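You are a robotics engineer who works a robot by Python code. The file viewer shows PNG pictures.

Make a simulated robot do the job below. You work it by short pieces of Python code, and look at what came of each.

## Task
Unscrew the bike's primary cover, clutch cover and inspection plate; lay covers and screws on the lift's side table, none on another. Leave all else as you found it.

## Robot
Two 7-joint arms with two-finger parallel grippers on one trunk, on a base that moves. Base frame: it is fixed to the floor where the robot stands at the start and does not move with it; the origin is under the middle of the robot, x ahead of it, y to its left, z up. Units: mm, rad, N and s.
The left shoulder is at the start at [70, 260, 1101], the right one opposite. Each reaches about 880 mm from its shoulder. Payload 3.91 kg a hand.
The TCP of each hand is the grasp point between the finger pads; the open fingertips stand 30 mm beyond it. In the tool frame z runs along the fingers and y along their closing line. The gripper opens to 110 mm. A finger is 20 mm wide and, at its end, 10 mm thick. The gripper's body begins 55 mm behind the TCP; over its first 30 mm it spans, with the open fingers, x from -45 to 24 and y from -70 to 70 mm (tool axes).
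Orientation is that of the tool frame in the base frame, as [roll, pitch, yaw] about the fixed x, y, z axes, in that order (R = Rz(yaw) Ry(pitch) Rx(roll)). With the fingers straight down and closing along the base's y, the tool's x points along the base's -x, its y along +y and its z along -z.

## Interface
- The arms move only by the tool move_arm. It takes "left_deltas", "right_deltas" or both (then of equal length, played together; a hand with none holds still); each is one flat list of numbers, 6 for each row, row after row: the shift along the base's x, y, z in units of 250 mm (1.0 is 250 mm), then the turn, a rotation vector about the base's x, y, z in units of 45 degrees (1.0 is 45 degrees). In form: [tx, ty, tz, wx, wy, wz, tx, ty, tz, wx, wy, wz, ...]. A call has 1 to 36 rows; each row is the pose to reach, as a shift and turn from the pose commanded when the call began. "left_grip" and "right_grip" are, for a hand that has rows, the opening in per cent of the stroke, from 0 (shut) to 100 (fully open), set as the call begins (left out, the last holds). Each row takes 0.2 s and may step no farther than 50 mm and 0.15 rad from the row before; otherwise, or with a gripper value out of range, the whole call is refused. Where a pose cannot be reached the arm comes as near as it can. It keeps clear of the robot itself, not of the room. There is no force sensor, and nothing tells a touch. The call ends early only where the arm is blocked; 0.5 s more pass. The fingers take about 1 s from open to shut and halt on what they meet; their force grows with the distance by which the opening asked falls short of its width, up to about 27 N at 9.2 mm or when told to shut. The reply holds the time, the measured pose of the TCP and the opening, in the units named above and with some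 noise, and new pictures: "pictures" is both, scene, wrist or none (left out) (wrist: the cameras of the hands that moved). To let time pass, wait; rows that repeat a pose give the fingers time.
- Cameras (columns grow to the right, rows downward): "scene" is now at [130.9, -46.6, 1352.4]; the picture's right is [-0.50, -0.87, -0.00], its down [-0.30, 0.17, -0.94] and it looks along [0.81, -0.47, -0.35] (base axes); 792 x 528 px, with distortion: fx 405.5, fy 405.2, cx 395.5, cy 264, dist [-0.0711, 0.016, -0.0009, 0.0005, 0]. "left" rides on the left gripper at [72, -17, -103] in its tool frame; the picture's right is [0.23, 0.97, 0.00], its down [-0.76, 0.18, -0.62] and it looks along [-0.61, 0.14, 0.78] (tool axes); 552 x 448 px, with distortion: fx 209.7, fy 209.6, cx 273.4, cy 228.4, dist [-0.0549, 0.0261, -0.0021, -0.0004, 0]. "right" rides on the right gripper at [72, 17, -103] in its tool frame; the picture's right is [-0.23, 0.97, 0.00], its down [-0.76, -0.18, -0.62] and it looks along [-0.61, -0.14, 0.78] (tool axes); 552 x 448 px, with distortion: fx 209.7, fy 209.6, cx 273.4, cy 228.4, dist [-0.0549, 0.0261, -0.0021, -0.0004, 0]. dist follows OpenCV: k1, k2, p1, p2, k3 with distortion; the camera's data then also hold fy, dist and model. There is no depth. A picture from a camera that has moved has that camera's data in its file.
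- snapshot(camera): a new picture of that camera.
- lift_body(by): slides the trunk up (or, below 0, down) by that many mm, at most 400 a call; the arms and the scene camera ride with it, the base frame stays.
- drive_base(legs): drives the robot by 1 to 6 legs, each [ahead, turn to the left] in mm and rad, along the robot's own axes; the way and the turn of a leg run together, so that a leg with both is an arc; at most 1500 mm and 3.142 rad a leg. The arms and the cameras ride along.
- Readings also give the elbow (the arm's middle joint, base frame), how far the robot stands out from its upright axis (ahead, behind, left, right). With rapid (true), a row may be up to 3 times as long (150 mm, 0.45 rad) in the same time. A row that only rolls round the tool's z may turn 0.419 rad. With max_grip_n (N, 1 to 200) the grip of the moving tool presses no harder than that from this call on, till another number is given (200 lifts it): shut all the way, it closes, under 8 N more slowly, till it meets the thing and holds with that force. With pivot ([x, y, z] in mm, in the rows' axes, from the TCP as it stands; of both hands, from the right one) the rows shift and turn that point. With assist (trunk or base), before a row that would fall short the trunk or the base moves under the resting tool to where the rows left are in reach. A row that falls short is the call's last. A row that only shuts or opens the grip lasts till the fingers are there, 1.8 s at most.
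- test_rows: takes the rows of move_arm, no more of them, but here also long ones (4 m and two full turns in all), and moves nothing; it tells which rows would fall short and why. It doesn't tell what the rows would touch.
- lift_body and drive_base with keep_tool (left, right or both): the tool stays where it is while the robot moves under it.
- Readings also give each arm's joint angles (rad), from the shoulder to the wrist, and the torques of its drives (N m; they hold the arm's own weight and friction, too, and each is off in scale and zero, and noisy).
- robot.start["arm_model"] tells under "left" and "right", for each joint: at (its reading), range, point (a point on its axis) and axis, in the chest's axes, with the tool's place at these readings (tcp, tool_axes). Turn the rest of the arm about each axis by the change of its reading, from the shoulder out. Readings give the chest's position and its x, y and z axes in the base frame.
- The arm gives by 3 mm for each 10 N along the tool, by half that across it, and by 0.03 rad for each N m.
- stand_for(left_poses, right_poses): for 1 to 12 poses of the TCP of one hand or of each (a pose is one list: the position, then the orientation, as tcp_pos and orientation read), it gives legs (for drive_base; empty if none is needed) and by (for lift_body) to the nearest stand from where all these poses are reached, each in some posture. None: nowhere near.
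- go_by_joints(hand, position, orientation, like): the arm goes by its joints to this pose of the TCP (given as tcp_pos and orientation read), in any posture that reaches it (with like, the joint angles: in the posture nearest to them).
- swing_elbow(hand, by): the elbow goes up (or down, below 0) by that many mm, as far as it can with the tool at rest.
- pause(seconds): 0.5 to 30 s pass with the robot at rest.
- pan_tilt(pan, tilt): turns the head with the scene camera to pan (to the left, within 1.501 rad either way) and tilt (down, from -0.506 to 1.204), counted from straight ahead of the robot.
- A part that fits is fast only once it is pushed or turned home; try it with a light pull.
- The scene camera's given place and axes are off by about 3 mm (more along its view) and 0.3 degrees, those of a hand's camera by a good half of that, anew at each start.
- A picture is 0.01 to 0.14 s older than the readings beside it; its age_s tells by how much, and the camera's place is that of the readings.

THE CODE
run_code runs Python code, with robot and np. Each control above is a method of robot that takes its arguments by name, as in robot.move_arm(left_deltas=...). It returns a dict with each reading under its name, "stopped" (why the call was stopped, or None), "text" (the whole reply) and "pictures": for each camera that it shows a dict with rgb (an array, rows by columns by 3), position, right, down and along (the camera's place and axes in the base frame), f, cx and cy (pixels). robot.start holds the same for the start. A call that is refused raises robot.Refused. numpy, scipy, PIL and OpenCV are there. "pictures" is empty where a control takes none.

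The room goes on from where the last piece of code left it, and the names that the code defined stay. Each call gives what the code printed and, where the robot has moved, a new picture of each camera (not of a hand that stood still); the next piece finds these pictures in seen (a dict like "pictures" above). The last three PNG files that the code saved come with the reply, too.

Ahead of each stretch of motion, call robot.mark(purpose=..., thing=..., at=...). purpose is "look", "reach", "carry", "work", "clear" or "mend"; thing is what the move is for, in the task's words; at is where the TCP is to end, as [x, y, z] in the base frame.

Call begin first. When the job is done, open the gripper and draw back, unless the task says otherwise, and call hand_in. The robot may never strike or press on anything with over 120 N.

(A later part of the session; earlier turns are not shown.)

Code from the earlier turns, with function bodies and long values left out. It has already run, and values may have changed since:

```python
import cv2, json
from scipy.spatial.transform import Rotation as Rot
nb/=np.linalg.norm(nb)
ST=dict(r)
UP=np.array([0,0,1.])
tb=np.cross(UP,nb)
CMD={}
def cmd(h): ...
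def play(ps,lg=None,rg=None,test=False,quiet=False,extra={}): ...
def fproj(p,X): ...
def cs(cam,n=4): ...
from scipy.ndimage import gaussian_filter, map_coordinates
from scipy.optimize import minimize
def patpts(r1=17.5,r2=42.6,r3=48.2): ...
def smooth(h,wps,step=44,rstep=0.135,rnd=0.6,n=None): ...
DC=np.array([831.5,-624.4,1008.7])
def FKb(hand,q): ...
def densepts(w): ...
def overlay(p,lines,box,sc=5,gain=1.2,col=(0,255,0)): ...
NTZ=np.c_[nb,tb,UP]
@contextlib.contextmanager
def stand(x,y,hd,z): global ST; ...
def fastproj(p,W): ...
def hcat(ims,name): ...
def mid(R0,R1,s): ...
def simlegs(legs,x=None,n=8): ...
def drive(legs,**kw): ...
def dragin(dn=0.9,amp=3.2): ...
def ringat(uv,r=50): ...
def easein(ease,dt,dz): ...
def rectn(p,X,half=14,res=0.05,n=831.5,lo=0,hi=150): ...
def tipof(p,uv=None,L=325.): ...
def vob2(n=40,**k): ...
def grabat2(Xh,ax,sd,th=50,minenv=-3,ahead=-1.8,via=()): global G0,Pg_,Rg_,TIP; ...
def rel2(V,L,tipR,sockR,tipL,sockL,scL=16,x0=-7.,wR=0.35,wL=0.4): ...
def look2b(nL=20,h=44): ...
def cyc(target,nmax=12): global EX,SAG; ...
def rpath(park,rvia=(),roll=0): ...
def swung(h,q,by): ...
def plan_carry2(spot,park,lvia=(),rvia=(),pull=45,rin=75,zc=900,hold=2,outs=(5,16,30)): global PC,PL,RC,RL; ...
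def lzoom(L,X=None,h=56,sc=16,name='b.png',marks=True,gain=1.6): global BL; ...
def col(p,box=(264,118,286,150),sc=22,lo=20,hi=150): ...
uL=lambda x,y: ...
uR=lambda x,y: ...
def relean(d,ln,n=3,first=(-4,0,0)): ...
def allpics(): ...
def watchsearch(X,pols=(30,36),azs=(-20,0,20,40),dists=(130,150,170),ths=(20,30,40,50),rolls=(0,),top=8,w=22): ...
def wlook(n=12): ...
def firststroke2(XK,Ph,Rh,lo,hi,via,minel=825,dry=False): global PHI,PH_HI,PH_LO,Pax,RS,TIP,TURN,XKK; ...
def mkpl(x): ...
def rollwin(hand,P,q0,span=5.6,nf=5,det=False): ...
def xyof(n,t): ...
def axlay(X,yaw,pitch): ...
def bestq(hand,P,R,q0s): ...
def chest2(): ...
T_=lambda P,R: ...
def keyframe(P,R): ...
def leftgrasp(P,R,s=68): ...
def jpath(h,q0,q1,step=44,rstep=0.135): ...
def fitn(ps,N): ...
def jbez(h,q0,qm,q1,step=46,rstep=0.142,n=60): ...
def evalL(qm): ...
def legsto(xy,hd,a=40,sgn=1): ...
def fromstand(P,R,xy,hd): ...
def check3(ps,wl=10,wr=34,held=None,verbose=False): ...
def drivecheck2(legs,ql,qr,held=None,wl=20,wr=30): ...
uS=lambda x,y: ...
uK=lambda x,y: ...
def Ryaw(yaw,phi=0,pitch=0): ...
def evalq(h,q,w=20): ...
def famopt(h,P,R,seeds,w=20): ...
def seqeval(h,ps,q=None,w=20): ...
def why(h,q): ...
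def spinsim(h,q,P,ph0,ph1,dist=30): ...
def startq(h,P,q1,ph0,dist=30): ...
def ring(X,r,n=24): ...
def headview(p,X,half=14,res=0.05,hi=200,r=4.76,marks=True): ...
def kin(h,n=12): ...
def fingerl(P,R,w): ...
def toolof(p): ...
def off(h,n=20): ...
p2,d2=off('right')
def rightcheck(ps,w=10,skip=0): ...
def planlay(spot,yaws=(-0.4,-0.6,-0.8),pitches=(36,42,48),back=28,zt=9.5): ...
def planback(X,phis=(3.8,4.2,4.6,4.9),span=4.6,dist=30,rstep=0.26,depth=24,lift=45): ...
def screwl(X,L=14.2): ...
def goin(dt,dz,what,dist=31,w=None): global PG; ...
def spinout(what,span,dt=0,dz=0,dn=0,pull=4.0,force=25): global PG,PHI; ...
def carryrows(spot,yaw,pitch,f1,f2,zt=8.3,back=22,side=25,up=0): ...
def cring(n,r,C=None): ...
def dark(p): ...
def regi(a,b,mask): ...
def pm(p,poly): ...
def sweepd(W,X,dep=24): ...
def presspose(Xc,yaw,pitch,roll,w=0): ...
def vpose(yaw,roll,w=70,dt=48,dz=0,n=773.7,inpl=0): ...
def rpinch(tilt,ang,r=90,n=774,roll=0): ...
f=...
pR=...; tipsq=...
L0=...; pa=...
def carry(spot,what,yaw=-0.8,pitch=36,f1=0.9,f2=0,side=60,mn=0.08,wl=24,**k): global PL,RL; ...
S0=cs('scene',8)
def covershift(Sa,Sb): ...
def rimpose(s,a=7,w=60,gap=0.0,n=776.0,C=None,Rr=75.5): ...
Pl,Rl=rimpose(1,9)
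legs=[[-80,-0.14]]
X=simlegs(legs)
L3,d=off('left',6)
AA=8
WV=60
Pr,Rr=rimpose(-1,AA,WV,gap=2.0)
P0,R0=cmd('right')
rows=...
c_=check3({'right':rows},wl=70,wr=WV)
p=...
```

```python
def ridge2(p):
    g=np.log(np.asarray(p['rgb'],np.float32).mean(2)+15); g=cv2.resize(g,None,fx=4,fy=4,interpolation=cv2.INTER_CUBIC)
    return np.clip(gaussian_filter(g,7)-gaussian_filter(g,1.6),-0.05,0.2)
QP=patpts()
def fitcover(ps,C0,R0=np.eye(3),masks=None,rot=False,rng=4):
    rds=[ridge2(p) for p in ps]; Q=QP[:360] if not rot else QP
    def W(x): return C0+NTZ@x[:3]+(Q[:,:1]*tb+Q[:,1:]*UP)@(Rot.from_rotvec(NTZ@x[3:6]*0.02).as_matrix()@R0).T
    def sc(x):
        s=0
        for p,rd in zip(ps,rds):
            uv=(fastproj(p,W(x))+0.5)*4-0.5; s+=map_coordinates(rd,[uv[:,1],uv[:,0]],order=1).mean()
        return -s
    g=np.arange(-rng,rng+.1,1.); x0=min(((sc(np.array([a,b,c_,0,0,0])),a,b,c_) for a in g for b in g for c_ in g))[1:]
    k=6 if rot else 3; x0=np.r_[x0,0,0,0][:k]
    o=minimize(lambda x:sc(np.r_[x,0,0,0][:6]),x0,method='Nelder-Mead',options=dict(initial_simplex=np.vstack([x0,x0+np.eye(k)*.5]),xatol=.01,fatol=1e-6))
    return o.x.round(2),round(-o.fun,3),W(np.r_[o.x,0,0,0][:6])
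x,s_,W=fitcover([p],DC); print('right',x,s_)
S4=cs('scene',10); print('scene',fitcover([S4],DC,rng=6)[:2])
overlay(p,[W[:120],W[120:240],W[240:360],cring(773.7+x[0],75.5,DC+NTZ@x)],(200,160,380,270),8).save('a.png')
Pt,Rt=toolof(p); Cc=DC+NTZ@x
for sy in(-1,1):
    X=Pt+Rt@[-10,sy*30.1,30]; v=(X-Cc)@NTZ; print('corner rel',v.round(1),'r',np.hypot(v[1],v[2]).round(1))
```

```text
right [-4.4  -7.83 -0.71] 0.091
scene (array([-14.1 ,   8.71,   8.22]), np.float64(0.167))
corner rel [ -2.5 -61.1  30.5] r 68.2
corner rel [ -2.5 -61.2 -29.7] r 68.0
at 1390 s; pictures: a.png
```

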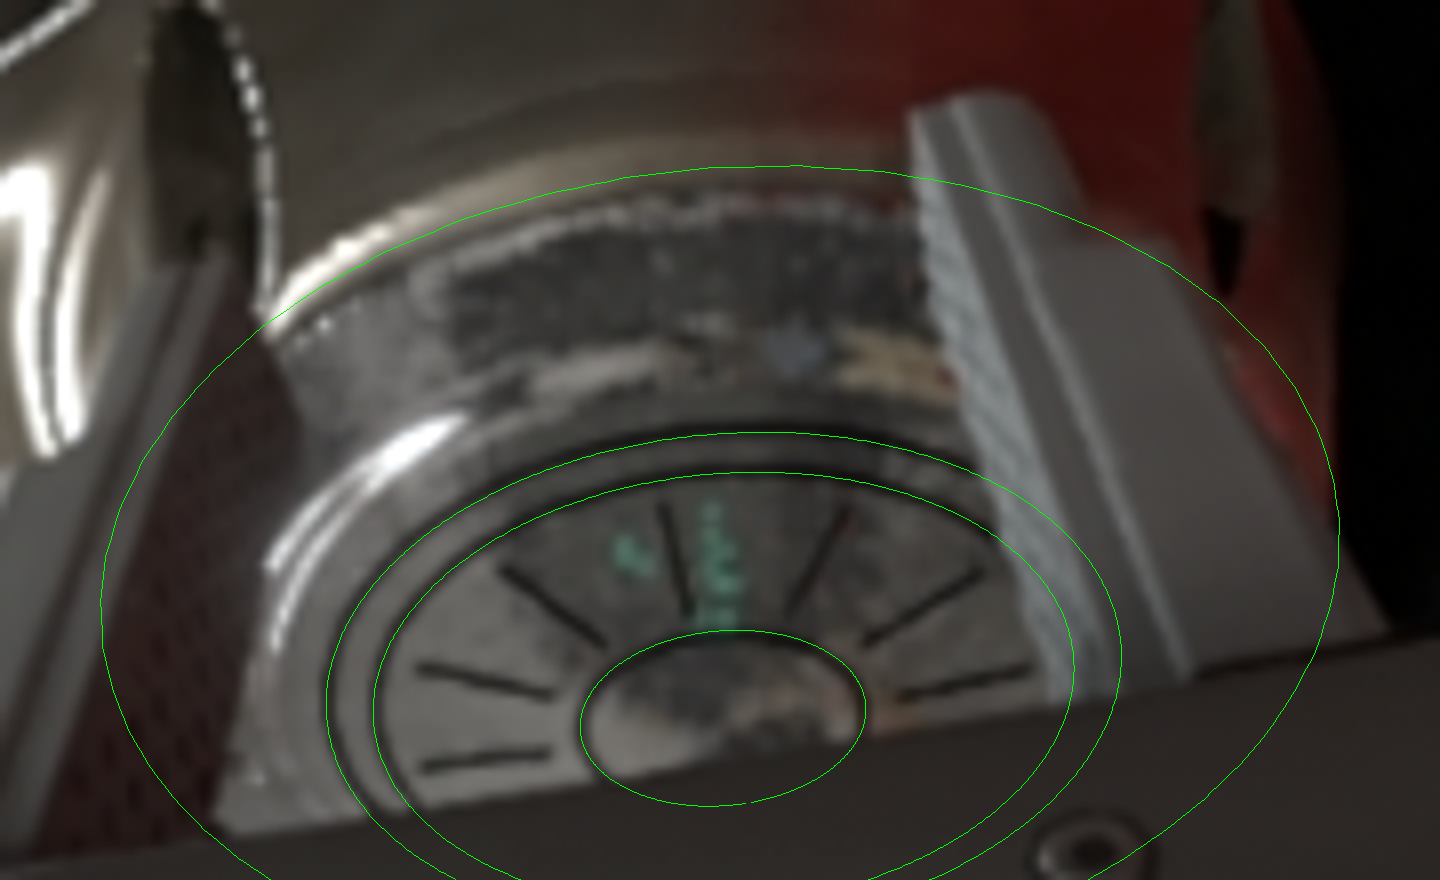

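```python
def fitc2(p,n=767,C=None,scale=None,rng=5):
    C=DC if C is None else C; rd=ridge2(p); Q=QP[:360]
    def W(x): return C+nb*(n-C@nb)+tb*x[0]+UP*x[1]+(Q[:,:1]*tb+Q[:,1:]*UP)*(scale or 1+x[2]/50)
    def sc(x): uv=(fastproj(p,W(x))+0.5)*4-0.5; return -map_coordinates(rd,[uv[:,1],uv[:,0]],order=1).mean()
    g=np.arange(-rng,rng+.1,0.7); x0=np.array(min(((sc([a,b,1.]),a,b,1.) for a in g for b in g))[1:])
    o=minimize(sc,x0,method='Nelder-Mead',options=dict(initial_simplex=np.vstack([x0,x0+np.eye(3)*.5]),xatol=.01,fatol=1e-6)); return o.x.round(2),round(-o.fun,3)
print('now',fitc2(p)); print('earlier',fitc2(p2),fitc2(pR),fitc2(pa)); print('scene',fitc2(S4),fitc2(S0))
```

```text
now (array([-2.09, -0.13,  1.75]), np.float64(0.091))
earlier (array([-1.05,  0.38,  0.83]), np.float64(0.198)) (array([1.5 , 1.34, 0.91]), np.float64(0.167)) (array([-0.26,  1.4 ,  0.77]), np.float64(0.167))
scene (array([-0.6 , -0.33,  1.31]), np.float64(0.167)) (array([-0.12, -0.29,  1.23]), np.float64(0.168))
at 1390 s; pictures: none, as the robot has not moved
```

```python
P0,R0=cmd('right'); P1=P0+nb*15.0-tb*4.2
r=play({'right':[(P0+nb*7-tb*3.5,R0),(P0+nb*13-tb*4.2,R0),(P1,R0)]}); p,d=off('right',20); Pt,Rt=toolof(p); L4=cs('left',10); S4=cs('scene',10)
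def corners(p,w):
    Pt,Rt=toolof(p); return [Pt+Rt@[-10,sy*w/2,30] for sy in(-1,1)]
for X in corners(p,WV): v=(X-DC)@NTZ; print('corner n',(X@nb).round(1),v.round(1),'r',np.hypot(v[1],v[2]).round(1))
print(fitc2(p))
overlay(p,[cring(773.7,75.5)]+tipsq(Pt,Rt,WV),(205,165,345,245),11).save('a.png'); overlay(p,[],(205,165,345,245),11,gain=1.6).save('b.png')
hcat([overlay(L4,[],(200,140,360,230),6),overlay(S4,[],(470,180,550,270),8)],'c.png')
```

```text
right t 1391.4 pos [ 818.6 -714.1 1008.5] err [-3.4  1.2 -0.2] rot err [-0.006 -0.001 -0.002] w 60.2 q [ 1.27  0.65 -1.37  1.32  0.07 -0.1  -0.24]
right avg TCP [ 745.8 -789.  1008.3] - cmd [-2.85  2.7  -0.39]
corner n 774.2 [  7.2 -72.7  29.5] r 78.4
corner n 774.2 [  7.2 -72.9 -30.5] r 79.0
(array([-1.27, -0.14,  1.74]), np.float64(0.052))
at 1391 s; pictures: scene, right, a.png, b.png, c.png
```

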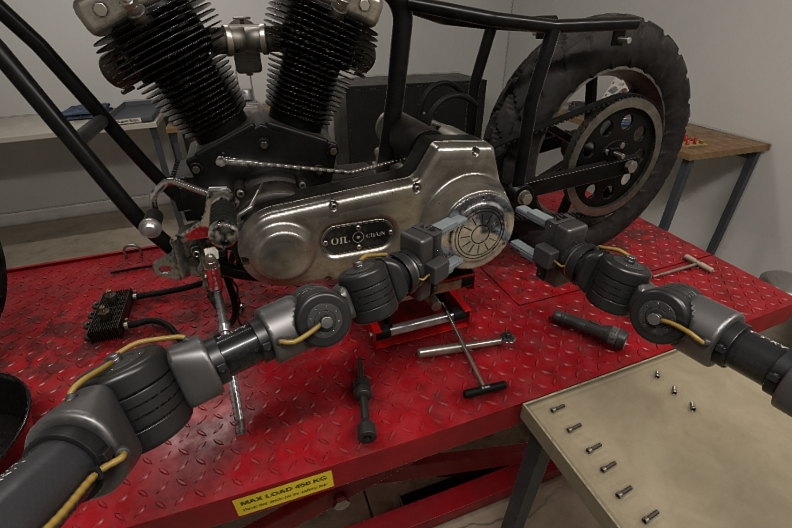

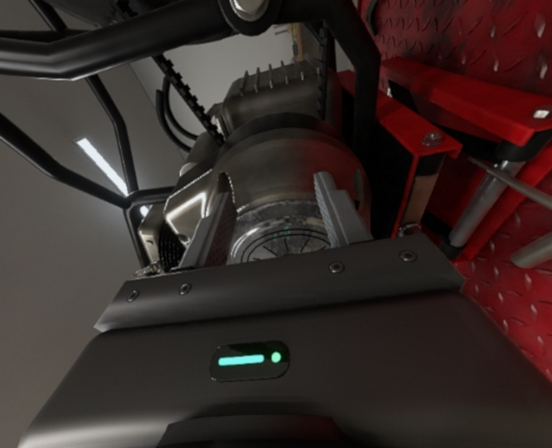

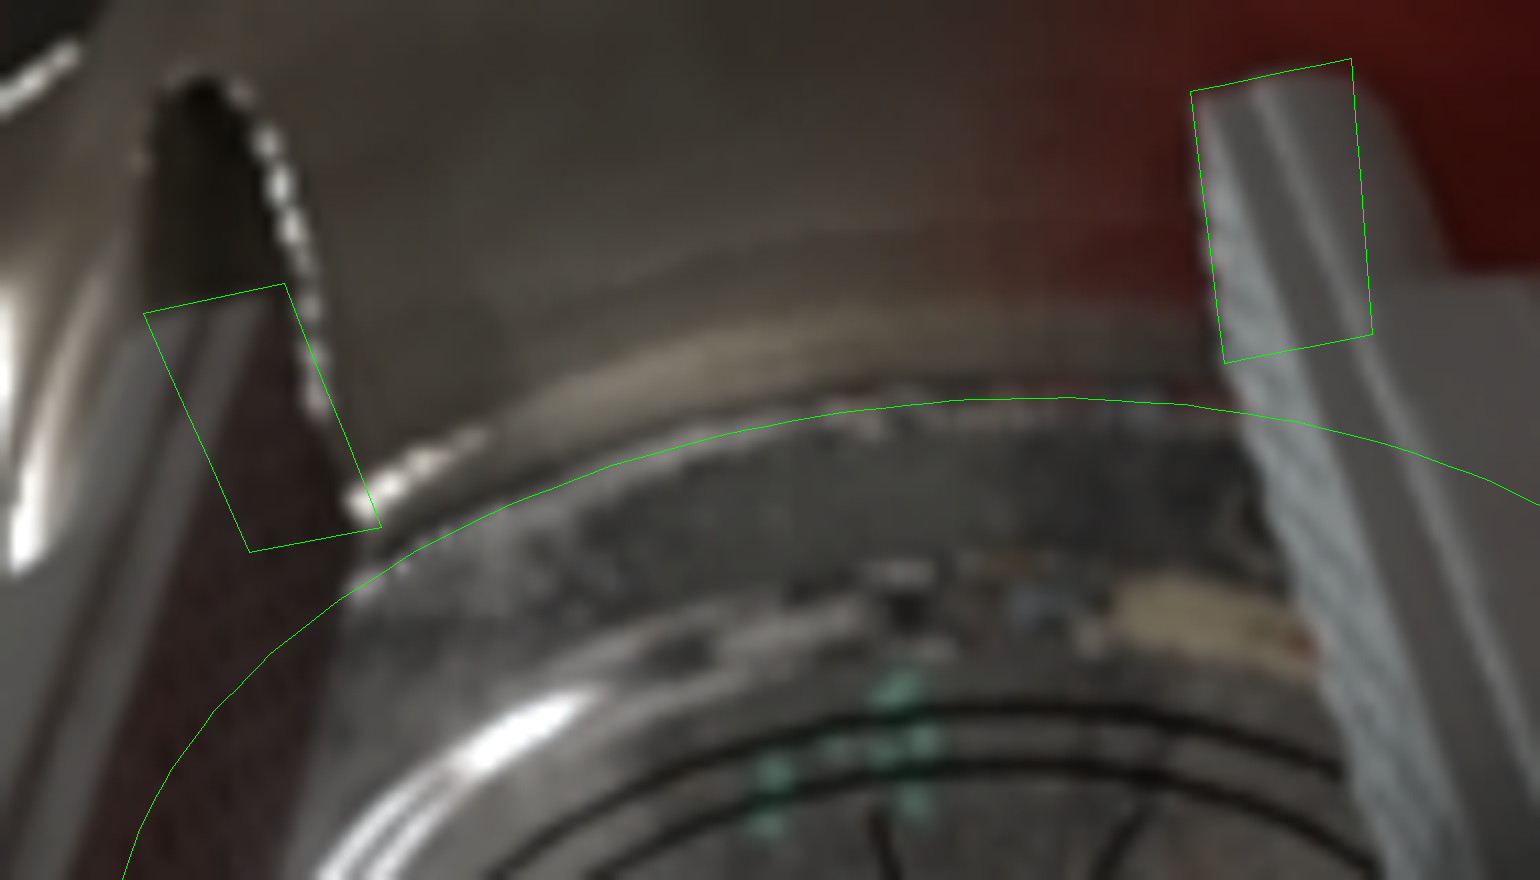

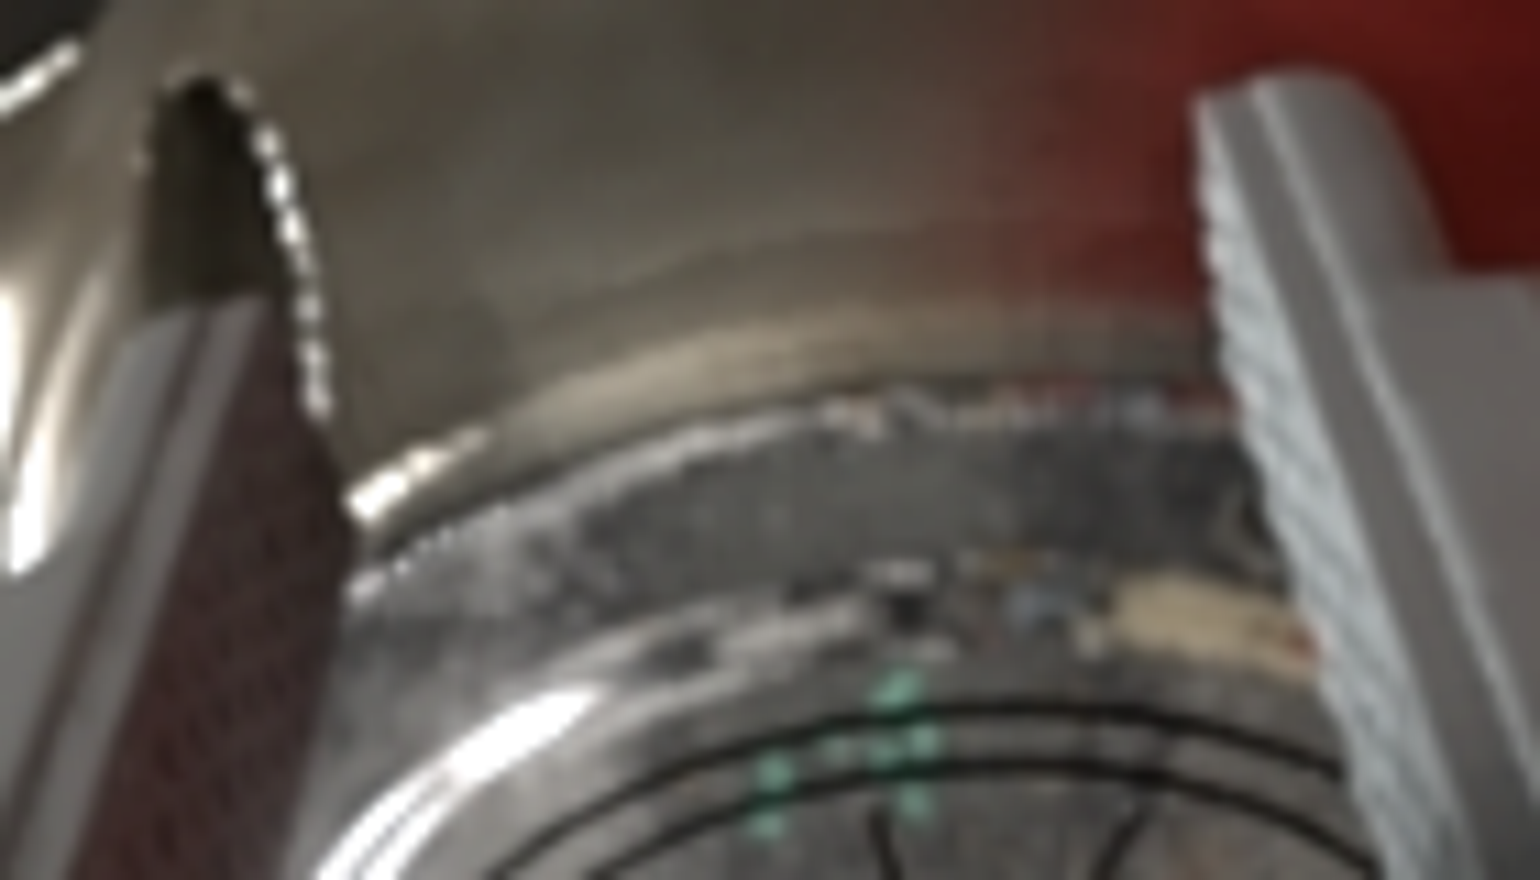

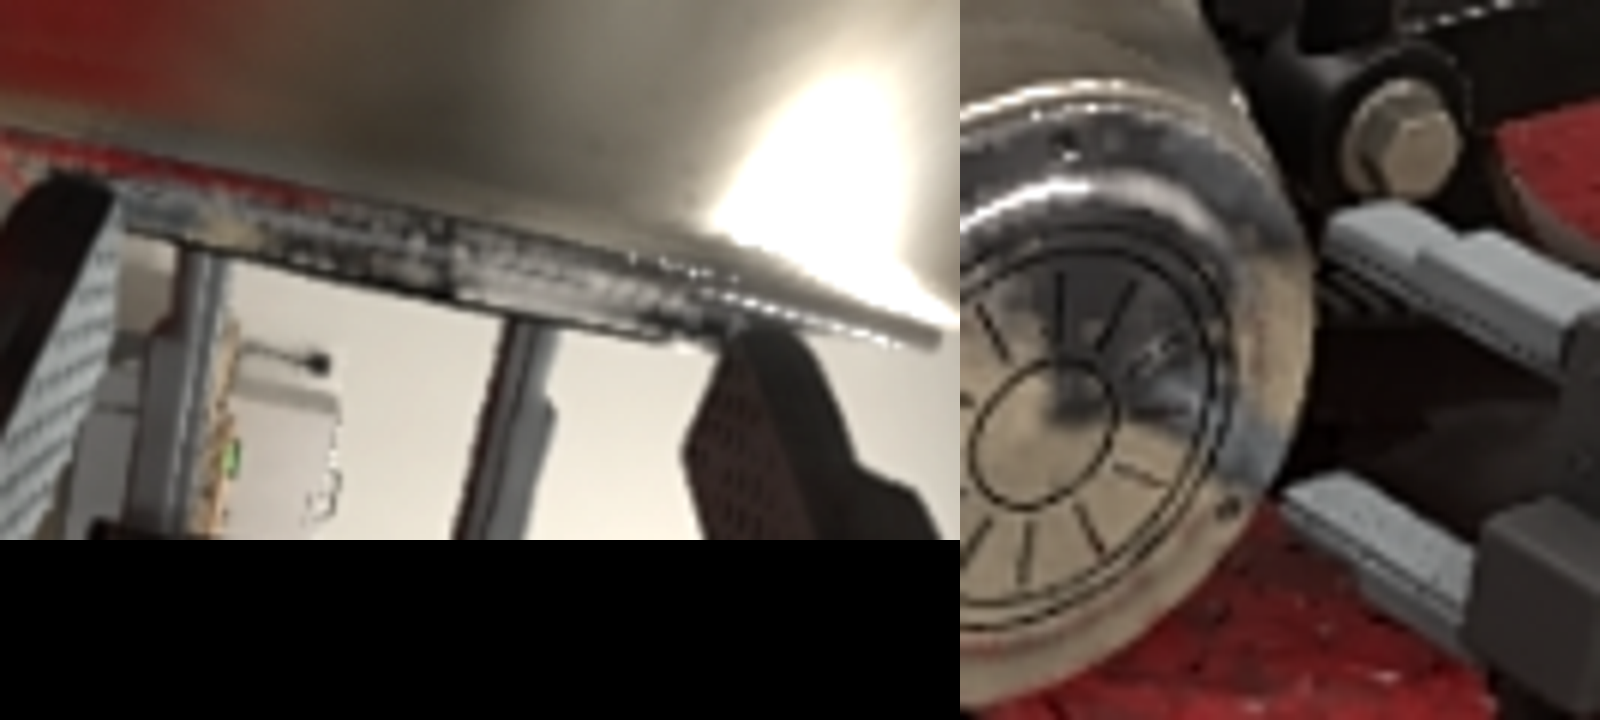

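```python
P0,R0=cmd('right'); S_a=S4
r=play({'right':[(P0+nb*1.2+tb*1.2,R0),(P0+nb*3.6+tb*1.8,R0)]}); p5,d=off('right',20); S5=cs('scene',10)
for X in corners(p5,WV): v=(X-DC)@NTZ; print('corner n',(X@nb).round(1),v.round(1),'r',np.hypot(v[1],v[2]).round(1))
def camshift(pa_,pb_,Cs):
    """camera motion (n,t,z) from the shift of image patches round scene points Cs"""
    ga,gb=[np.log(np.asarray(x['rgb'],np.float32).mean(2)+10) for x in(pa_,pb_)]; ga,gb=[g-gaussian_filter(g,4) for g in(ga,gb)]; A=[];b=[]
    for X,hw in Cs:
        u=fproj(pa_,X)[0].round().astype(int); m=np.zeros(ga.shape,bool); m[u[1]-hw:u[1]+hw+1,u[0]-hw:u[0]+hw+1]=1
        ys,xs=np.nonzero(m); T=ga[u[1]-hw:u[1]+hw+1,u[0]-hw:u[0]+hw+1]; res=cv2.matchTemplate(gb[u[1]-hw-9:u[1]+hw+10,u[0]-hw-9:u[0]+hw+10],T,cv2.TM_CCOEFF_NORMED); k=np.unravel_index(res.argmax(),res.shape); s0=np.array([k[1]-9,k[0]-9])
        s,q=regi(ga,np.roll(gb,(-s0[1],-s0[0]),(0,1)),m); s=s+s0; print(u,s,q)
        A.append(np.array([(fproj(pa_,X-e*.5)-fproj(pa_,X+e*.5))[0] for e in(nb,tb,UP)]).T); b.append(s)
    return np.linalg.lstsq(np.vstack(A),np.concatenate(b),rcond=None)[0].round(2)
print(ST['right_joint torques'])
hcat([overlay(p,[],(225,180,335,245),8,gain=1.6),overlay(p5,[],(225,180,335,245),8,gain=1.6)],'a.png')
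hcat([overlay(S4,[],(490,195,540,260),12),overlay(S5,[],(490,195,540,260),12)],'c.png')
```

```text
right t 1392.2 pos [ 821.6 -710.8 1007.5] err [-3.8  2.4 -1.2] rot err [-0.006 -0.001 -0.   ] w 60.2 q [ 1.27  0.64 -1.37  1.31  0.07 -0.1  -0.24]
right avg TCP [ 749.3 -787.2 1008.3] - cmd [-2.99  2.66 -0.42]
corner n 777.6 [ 10.6 -70.9  29.5] r 76.8
corner n 777.6 [ 10.6 -71.1 -30.5] r 77.3
[26.72, 3.41, 8.73, 2.83, 2.75, 0.2, 0.0]
at 1392 s; pictures: scene, right, a.png, c.png
```

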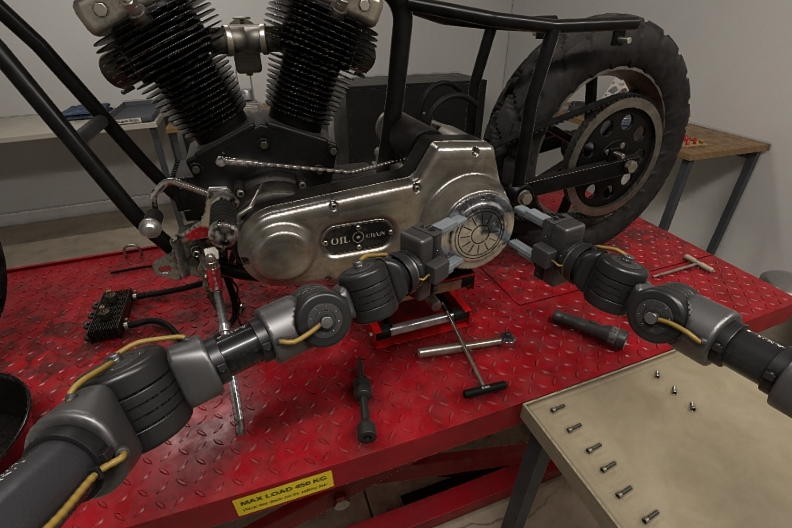

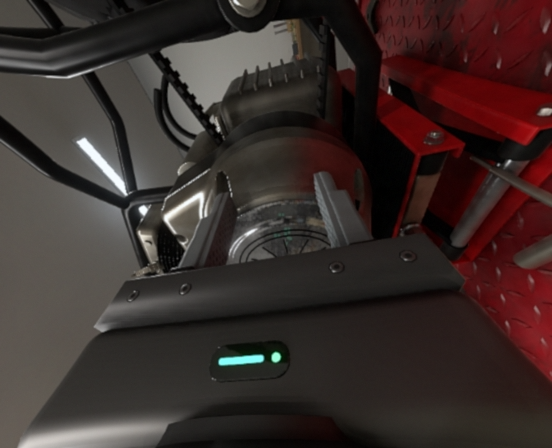

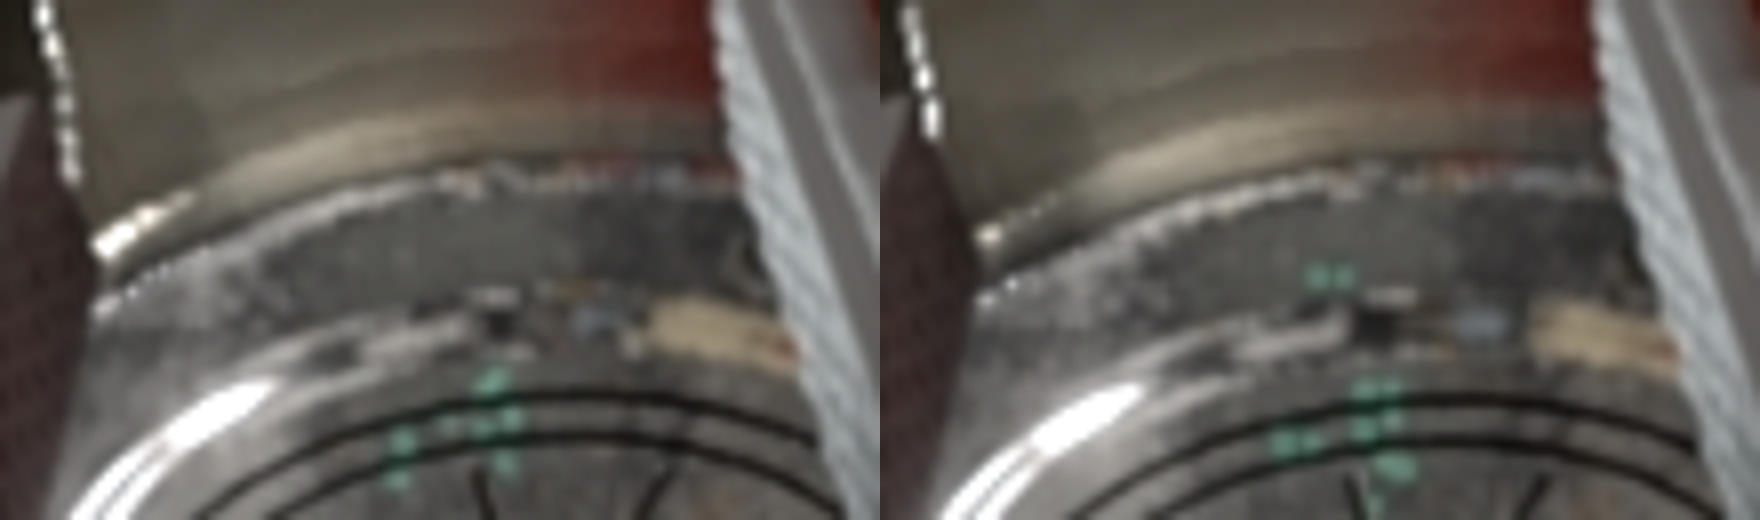

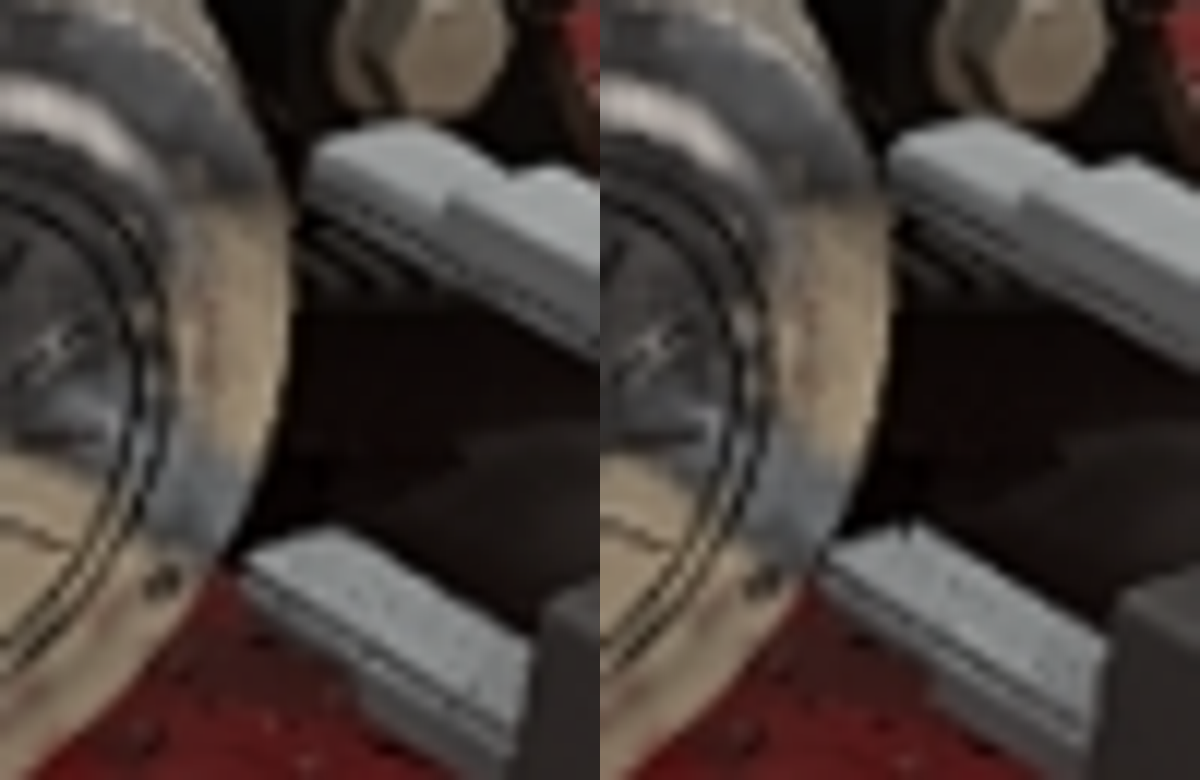

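```python
def nud(h,dn=0,dt=0,dz=0,rows=1,w=None):
    P0,R0=cmd(h); v=nb*dn+tb*dt+UP*dz; play({h:[(P0+v*(i+1)/rows,R0) for i in range(rows)]},quiet=True); p,d=off(h,10)
    for X in corners(p,w or WV): v=(X-DC)@NTZ; print('   corner n',(X@nb).round(1),v[1:].round(1),'r',np.hypot(v[1],v[2]).round(1))
    print('   torques',ST[h+'_joint torques']); return p
p6=nud('right',1.6,0.6); S6=cs('scene',10)
hcat([overlay(p5,[],(225,180,335,245),8,gain=1.6),overlay(p6,[],(225,180,335,245),8,gain=1.6)],'a.png')
hcat([overlay(S5,[],(490,195,540,260),12),overlay(S6,[],(490,195,540,260),12)],'c.png')
```

```text
right avg TCP [ 749.4 -787.2 1008.4] - cmd [-4.51  2.07 -0.35]
   corner n 777.7 [-70.9  29.6] r 76.8
   corner n 777.7 [-71.1 -30.4] r 77.3
   torques [27.46, 1.94, 9.27, 1.98, 2.96, 0.19, 0.01]
at 1393 s; pictures: scene, a.png, c.png
```

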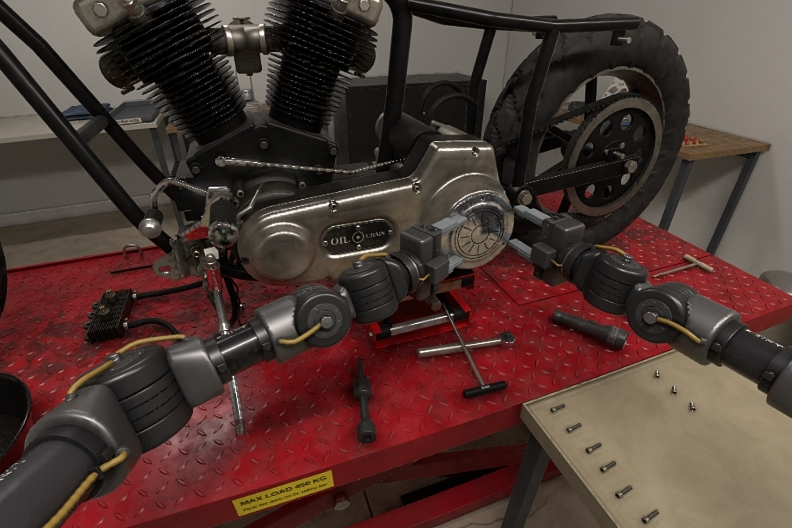

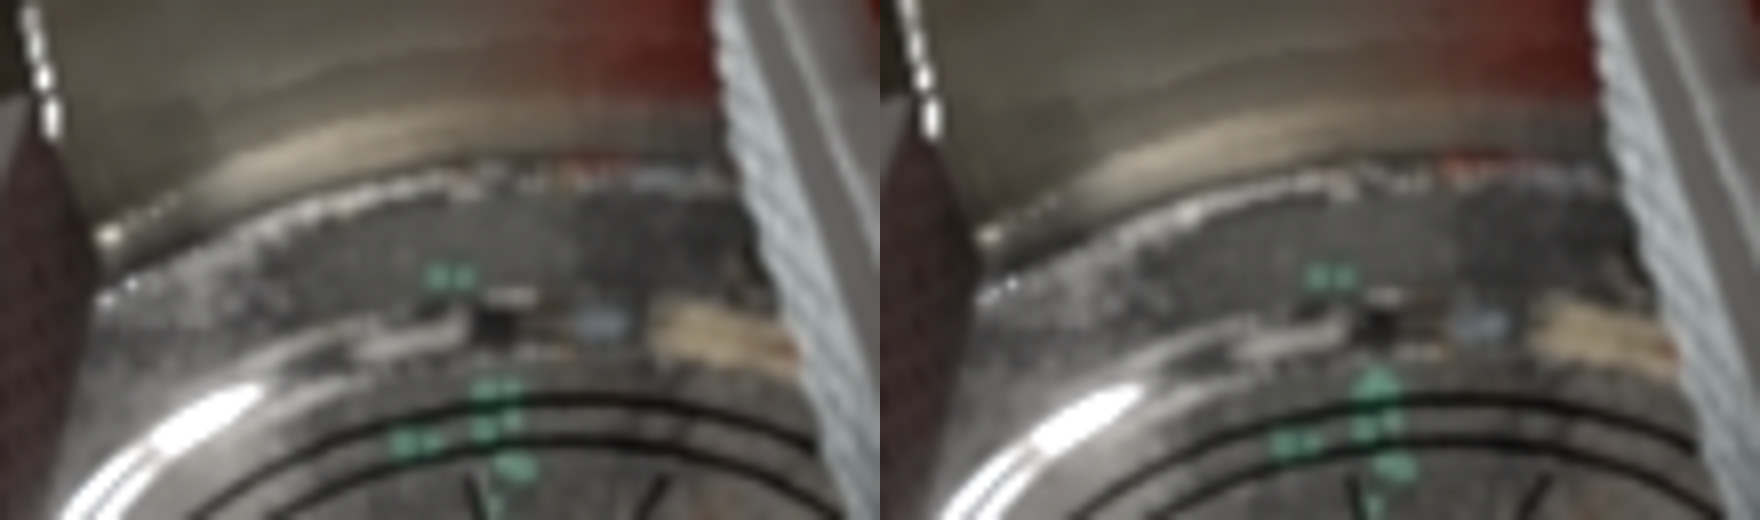

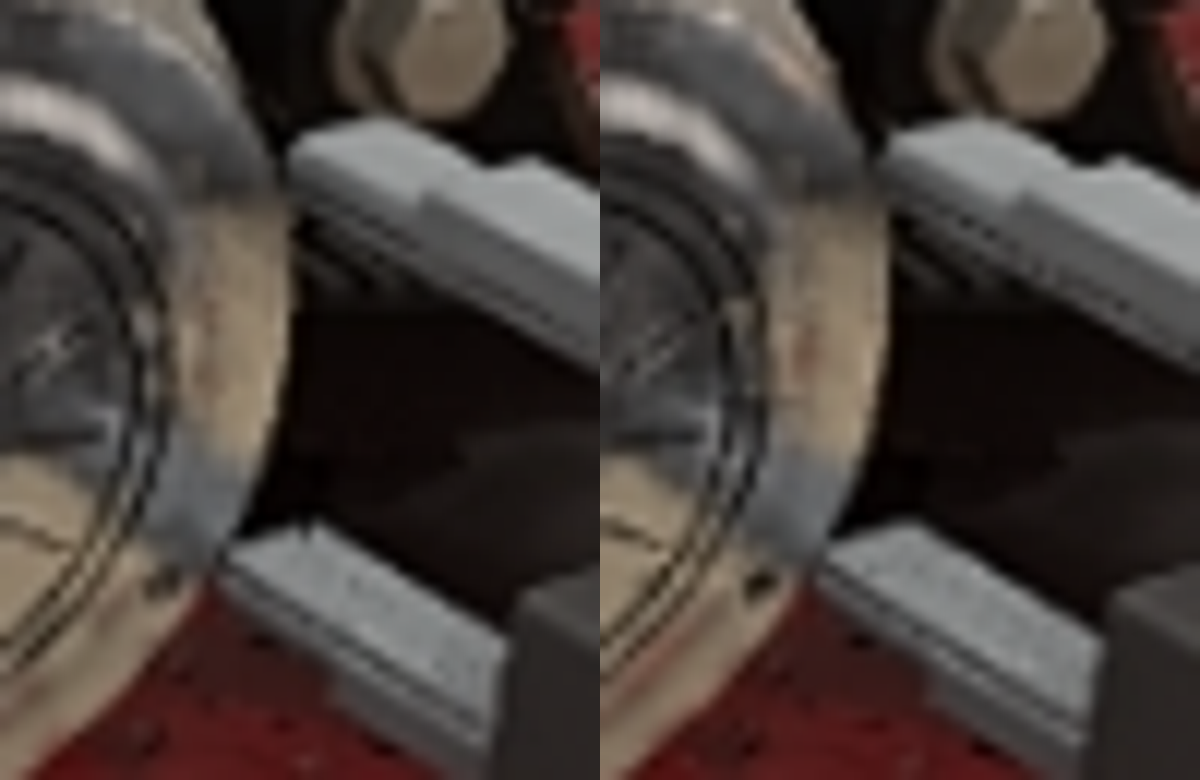

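```python
p7=nud('right',-1.0,2.2); 
hcat([overlay(p6,[],(225,180,335,245),8,gain=1.6),overlay(p7,[],(225,180,335,245),8,gain=1.6)],'a.png')
```

```text
right avg TCP [ 748.9 -786.4 1008.7] - cmd [-4.02  0.68 -0.05]
   corner n 777.2 [-70.1  29.9] r 76.2
   corner n 777.2 [-70.4 -30.1] r 76.6
   torques [25.77, 0.9, 8.45, 3.71, 2.76, 0.98, 0.06]
at 1393 s; pictures: scene, a.png
```

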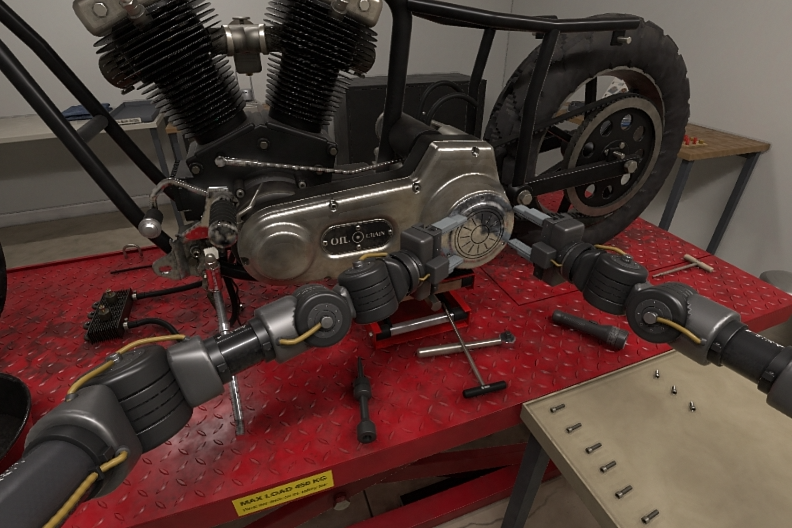

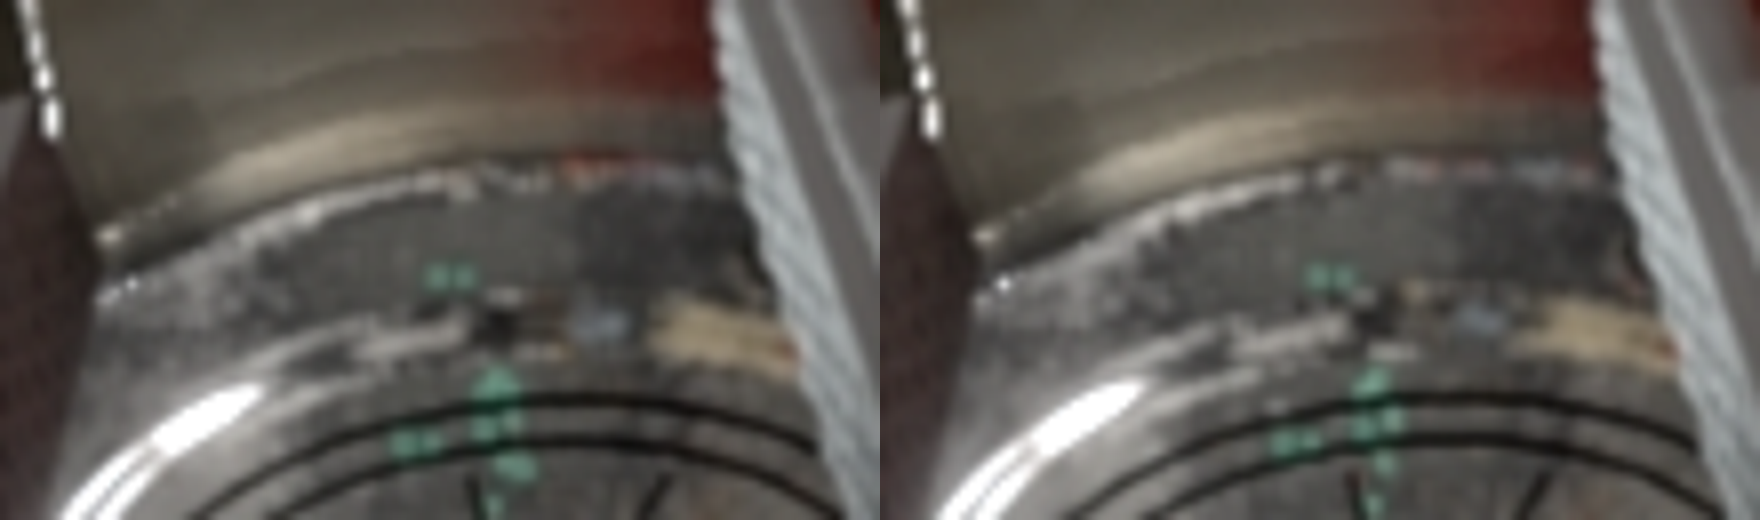

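```python
Pl,Rl=cmd('left'); Pr,Rr=cmd('right'); S_a=cs('scene',8)
r=play({'left':[(Pl-nb*2.5,Rl),(Pl-nb*4,Rl),(Pl-nb*5.2,Rl),(Pl-nb*6.4,Rl)],'right':[(Pr-tb*1.2-nb*0.3,Rr)]*4},quiet=True)
L5,d=off('left',8); p8,d=off('right',8); S_b=cs('scene',8); covershift(S_a,S_b)
hcat([overlay(L4,[],(170,130,380,250),4),overlay(L5,[],(170,130,380,250),4)],'b.png'); print(ST['left_joint torques'])
```

```text
left avg TCP [ 746.5 -633.  1008.5] - cmd [-4.3   2.93  1.02]
right avg TCP [ 748.9 -786.1 1008.7] - cmd [-3.72  2.2  -0.01]
cover (array([ 0.14, -0.03]), np.float64(0.9)) primary (array([ 0.09, -0.06]), np.float64(0.98)) px/mm t [[-0.49  0.09]]
[23.21, -0.9, 6.15, 4.35, 1.76, 0.42, -0.04]
at 1395 s; pictures: scene, left, b.png
```

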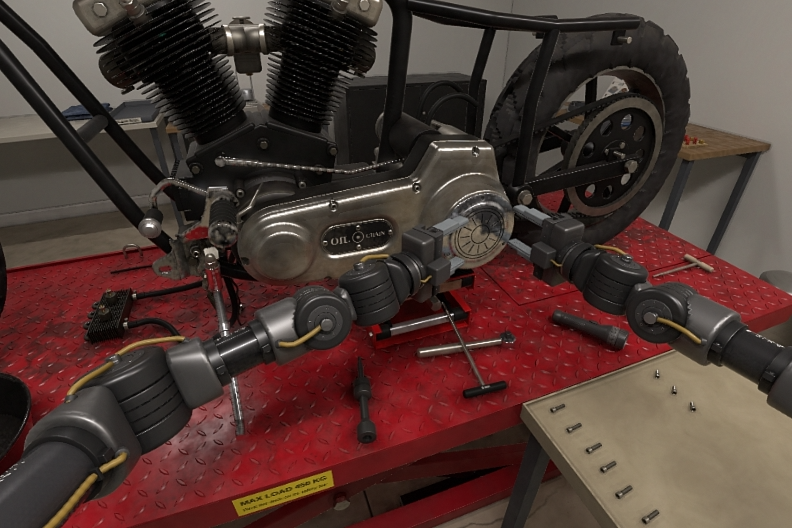

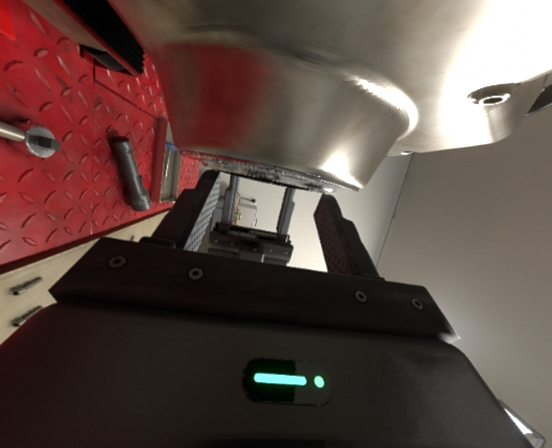

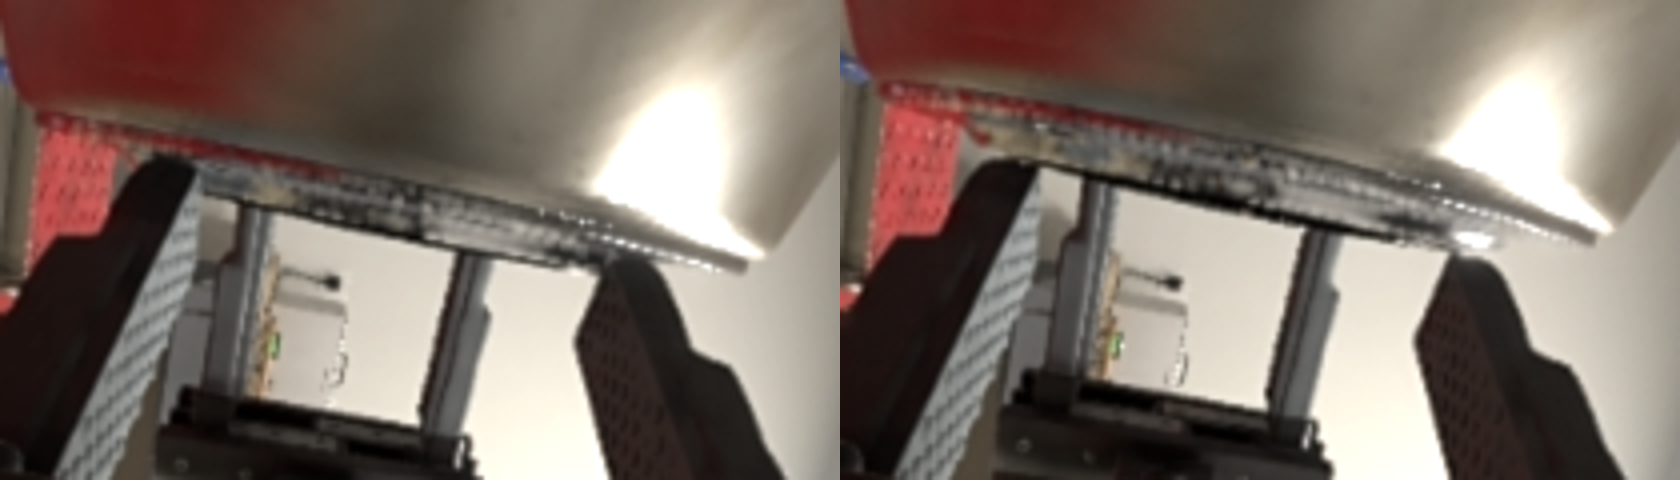

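```python
CMD['left']=(toolof(L5)[0],cmd('left')[1])
Pl,Rl=rimpose(1,AA,WV,gap=3.5); P0,R0=cmd('left')
tipc=lambda P,R:P+R[:,2]*30
X0=tipc(P0,R0); X1=tipc(Pl,Rl)-nb*7
wps=[]
for s,back in((0.15,6),(0.5,10),(0.85,6),(1,0)):
    R=mid(R0,Rl,s); wps.append((X0+(X1-X0)*s-nb*back-R[:,2]*30,R))
ps={'left':smooth('left',wps)}; c_=check3(ps,wl=70,wr=WV,verbose=False); print(FKb('left',check3.Q['left'][-1])[2][3]@NTZ)
print([round(float(((P+densepts(70)[densepts(70)[:,2]>0]@R.T)@nb).max()),1) for P,R in ps['left']])
print(play(ps,test=True)['text'][:0])
```

```text
rows 8 {'arms': 83.0, 'envL': 1.0, 'envR': -5.0, 'forearms': 98.0, 'furn': 140.0, 'mgL': 0.17, 'mgR': 1.04} qL [ 1.29 -0.23 -1.72  0.95  1.17 -1.35 -0.95] qR [ 1.27  0.64 -1.37  1.32  0.07 -0.11 -0.24]
[ 523.635 -316.547 1005.09 ]
[765.0, 763.1, 762.3, 761.6, 763.1, 764.8, 767.4, 771.8]
every row is in reach
at 1395 s; pictures: scene
```

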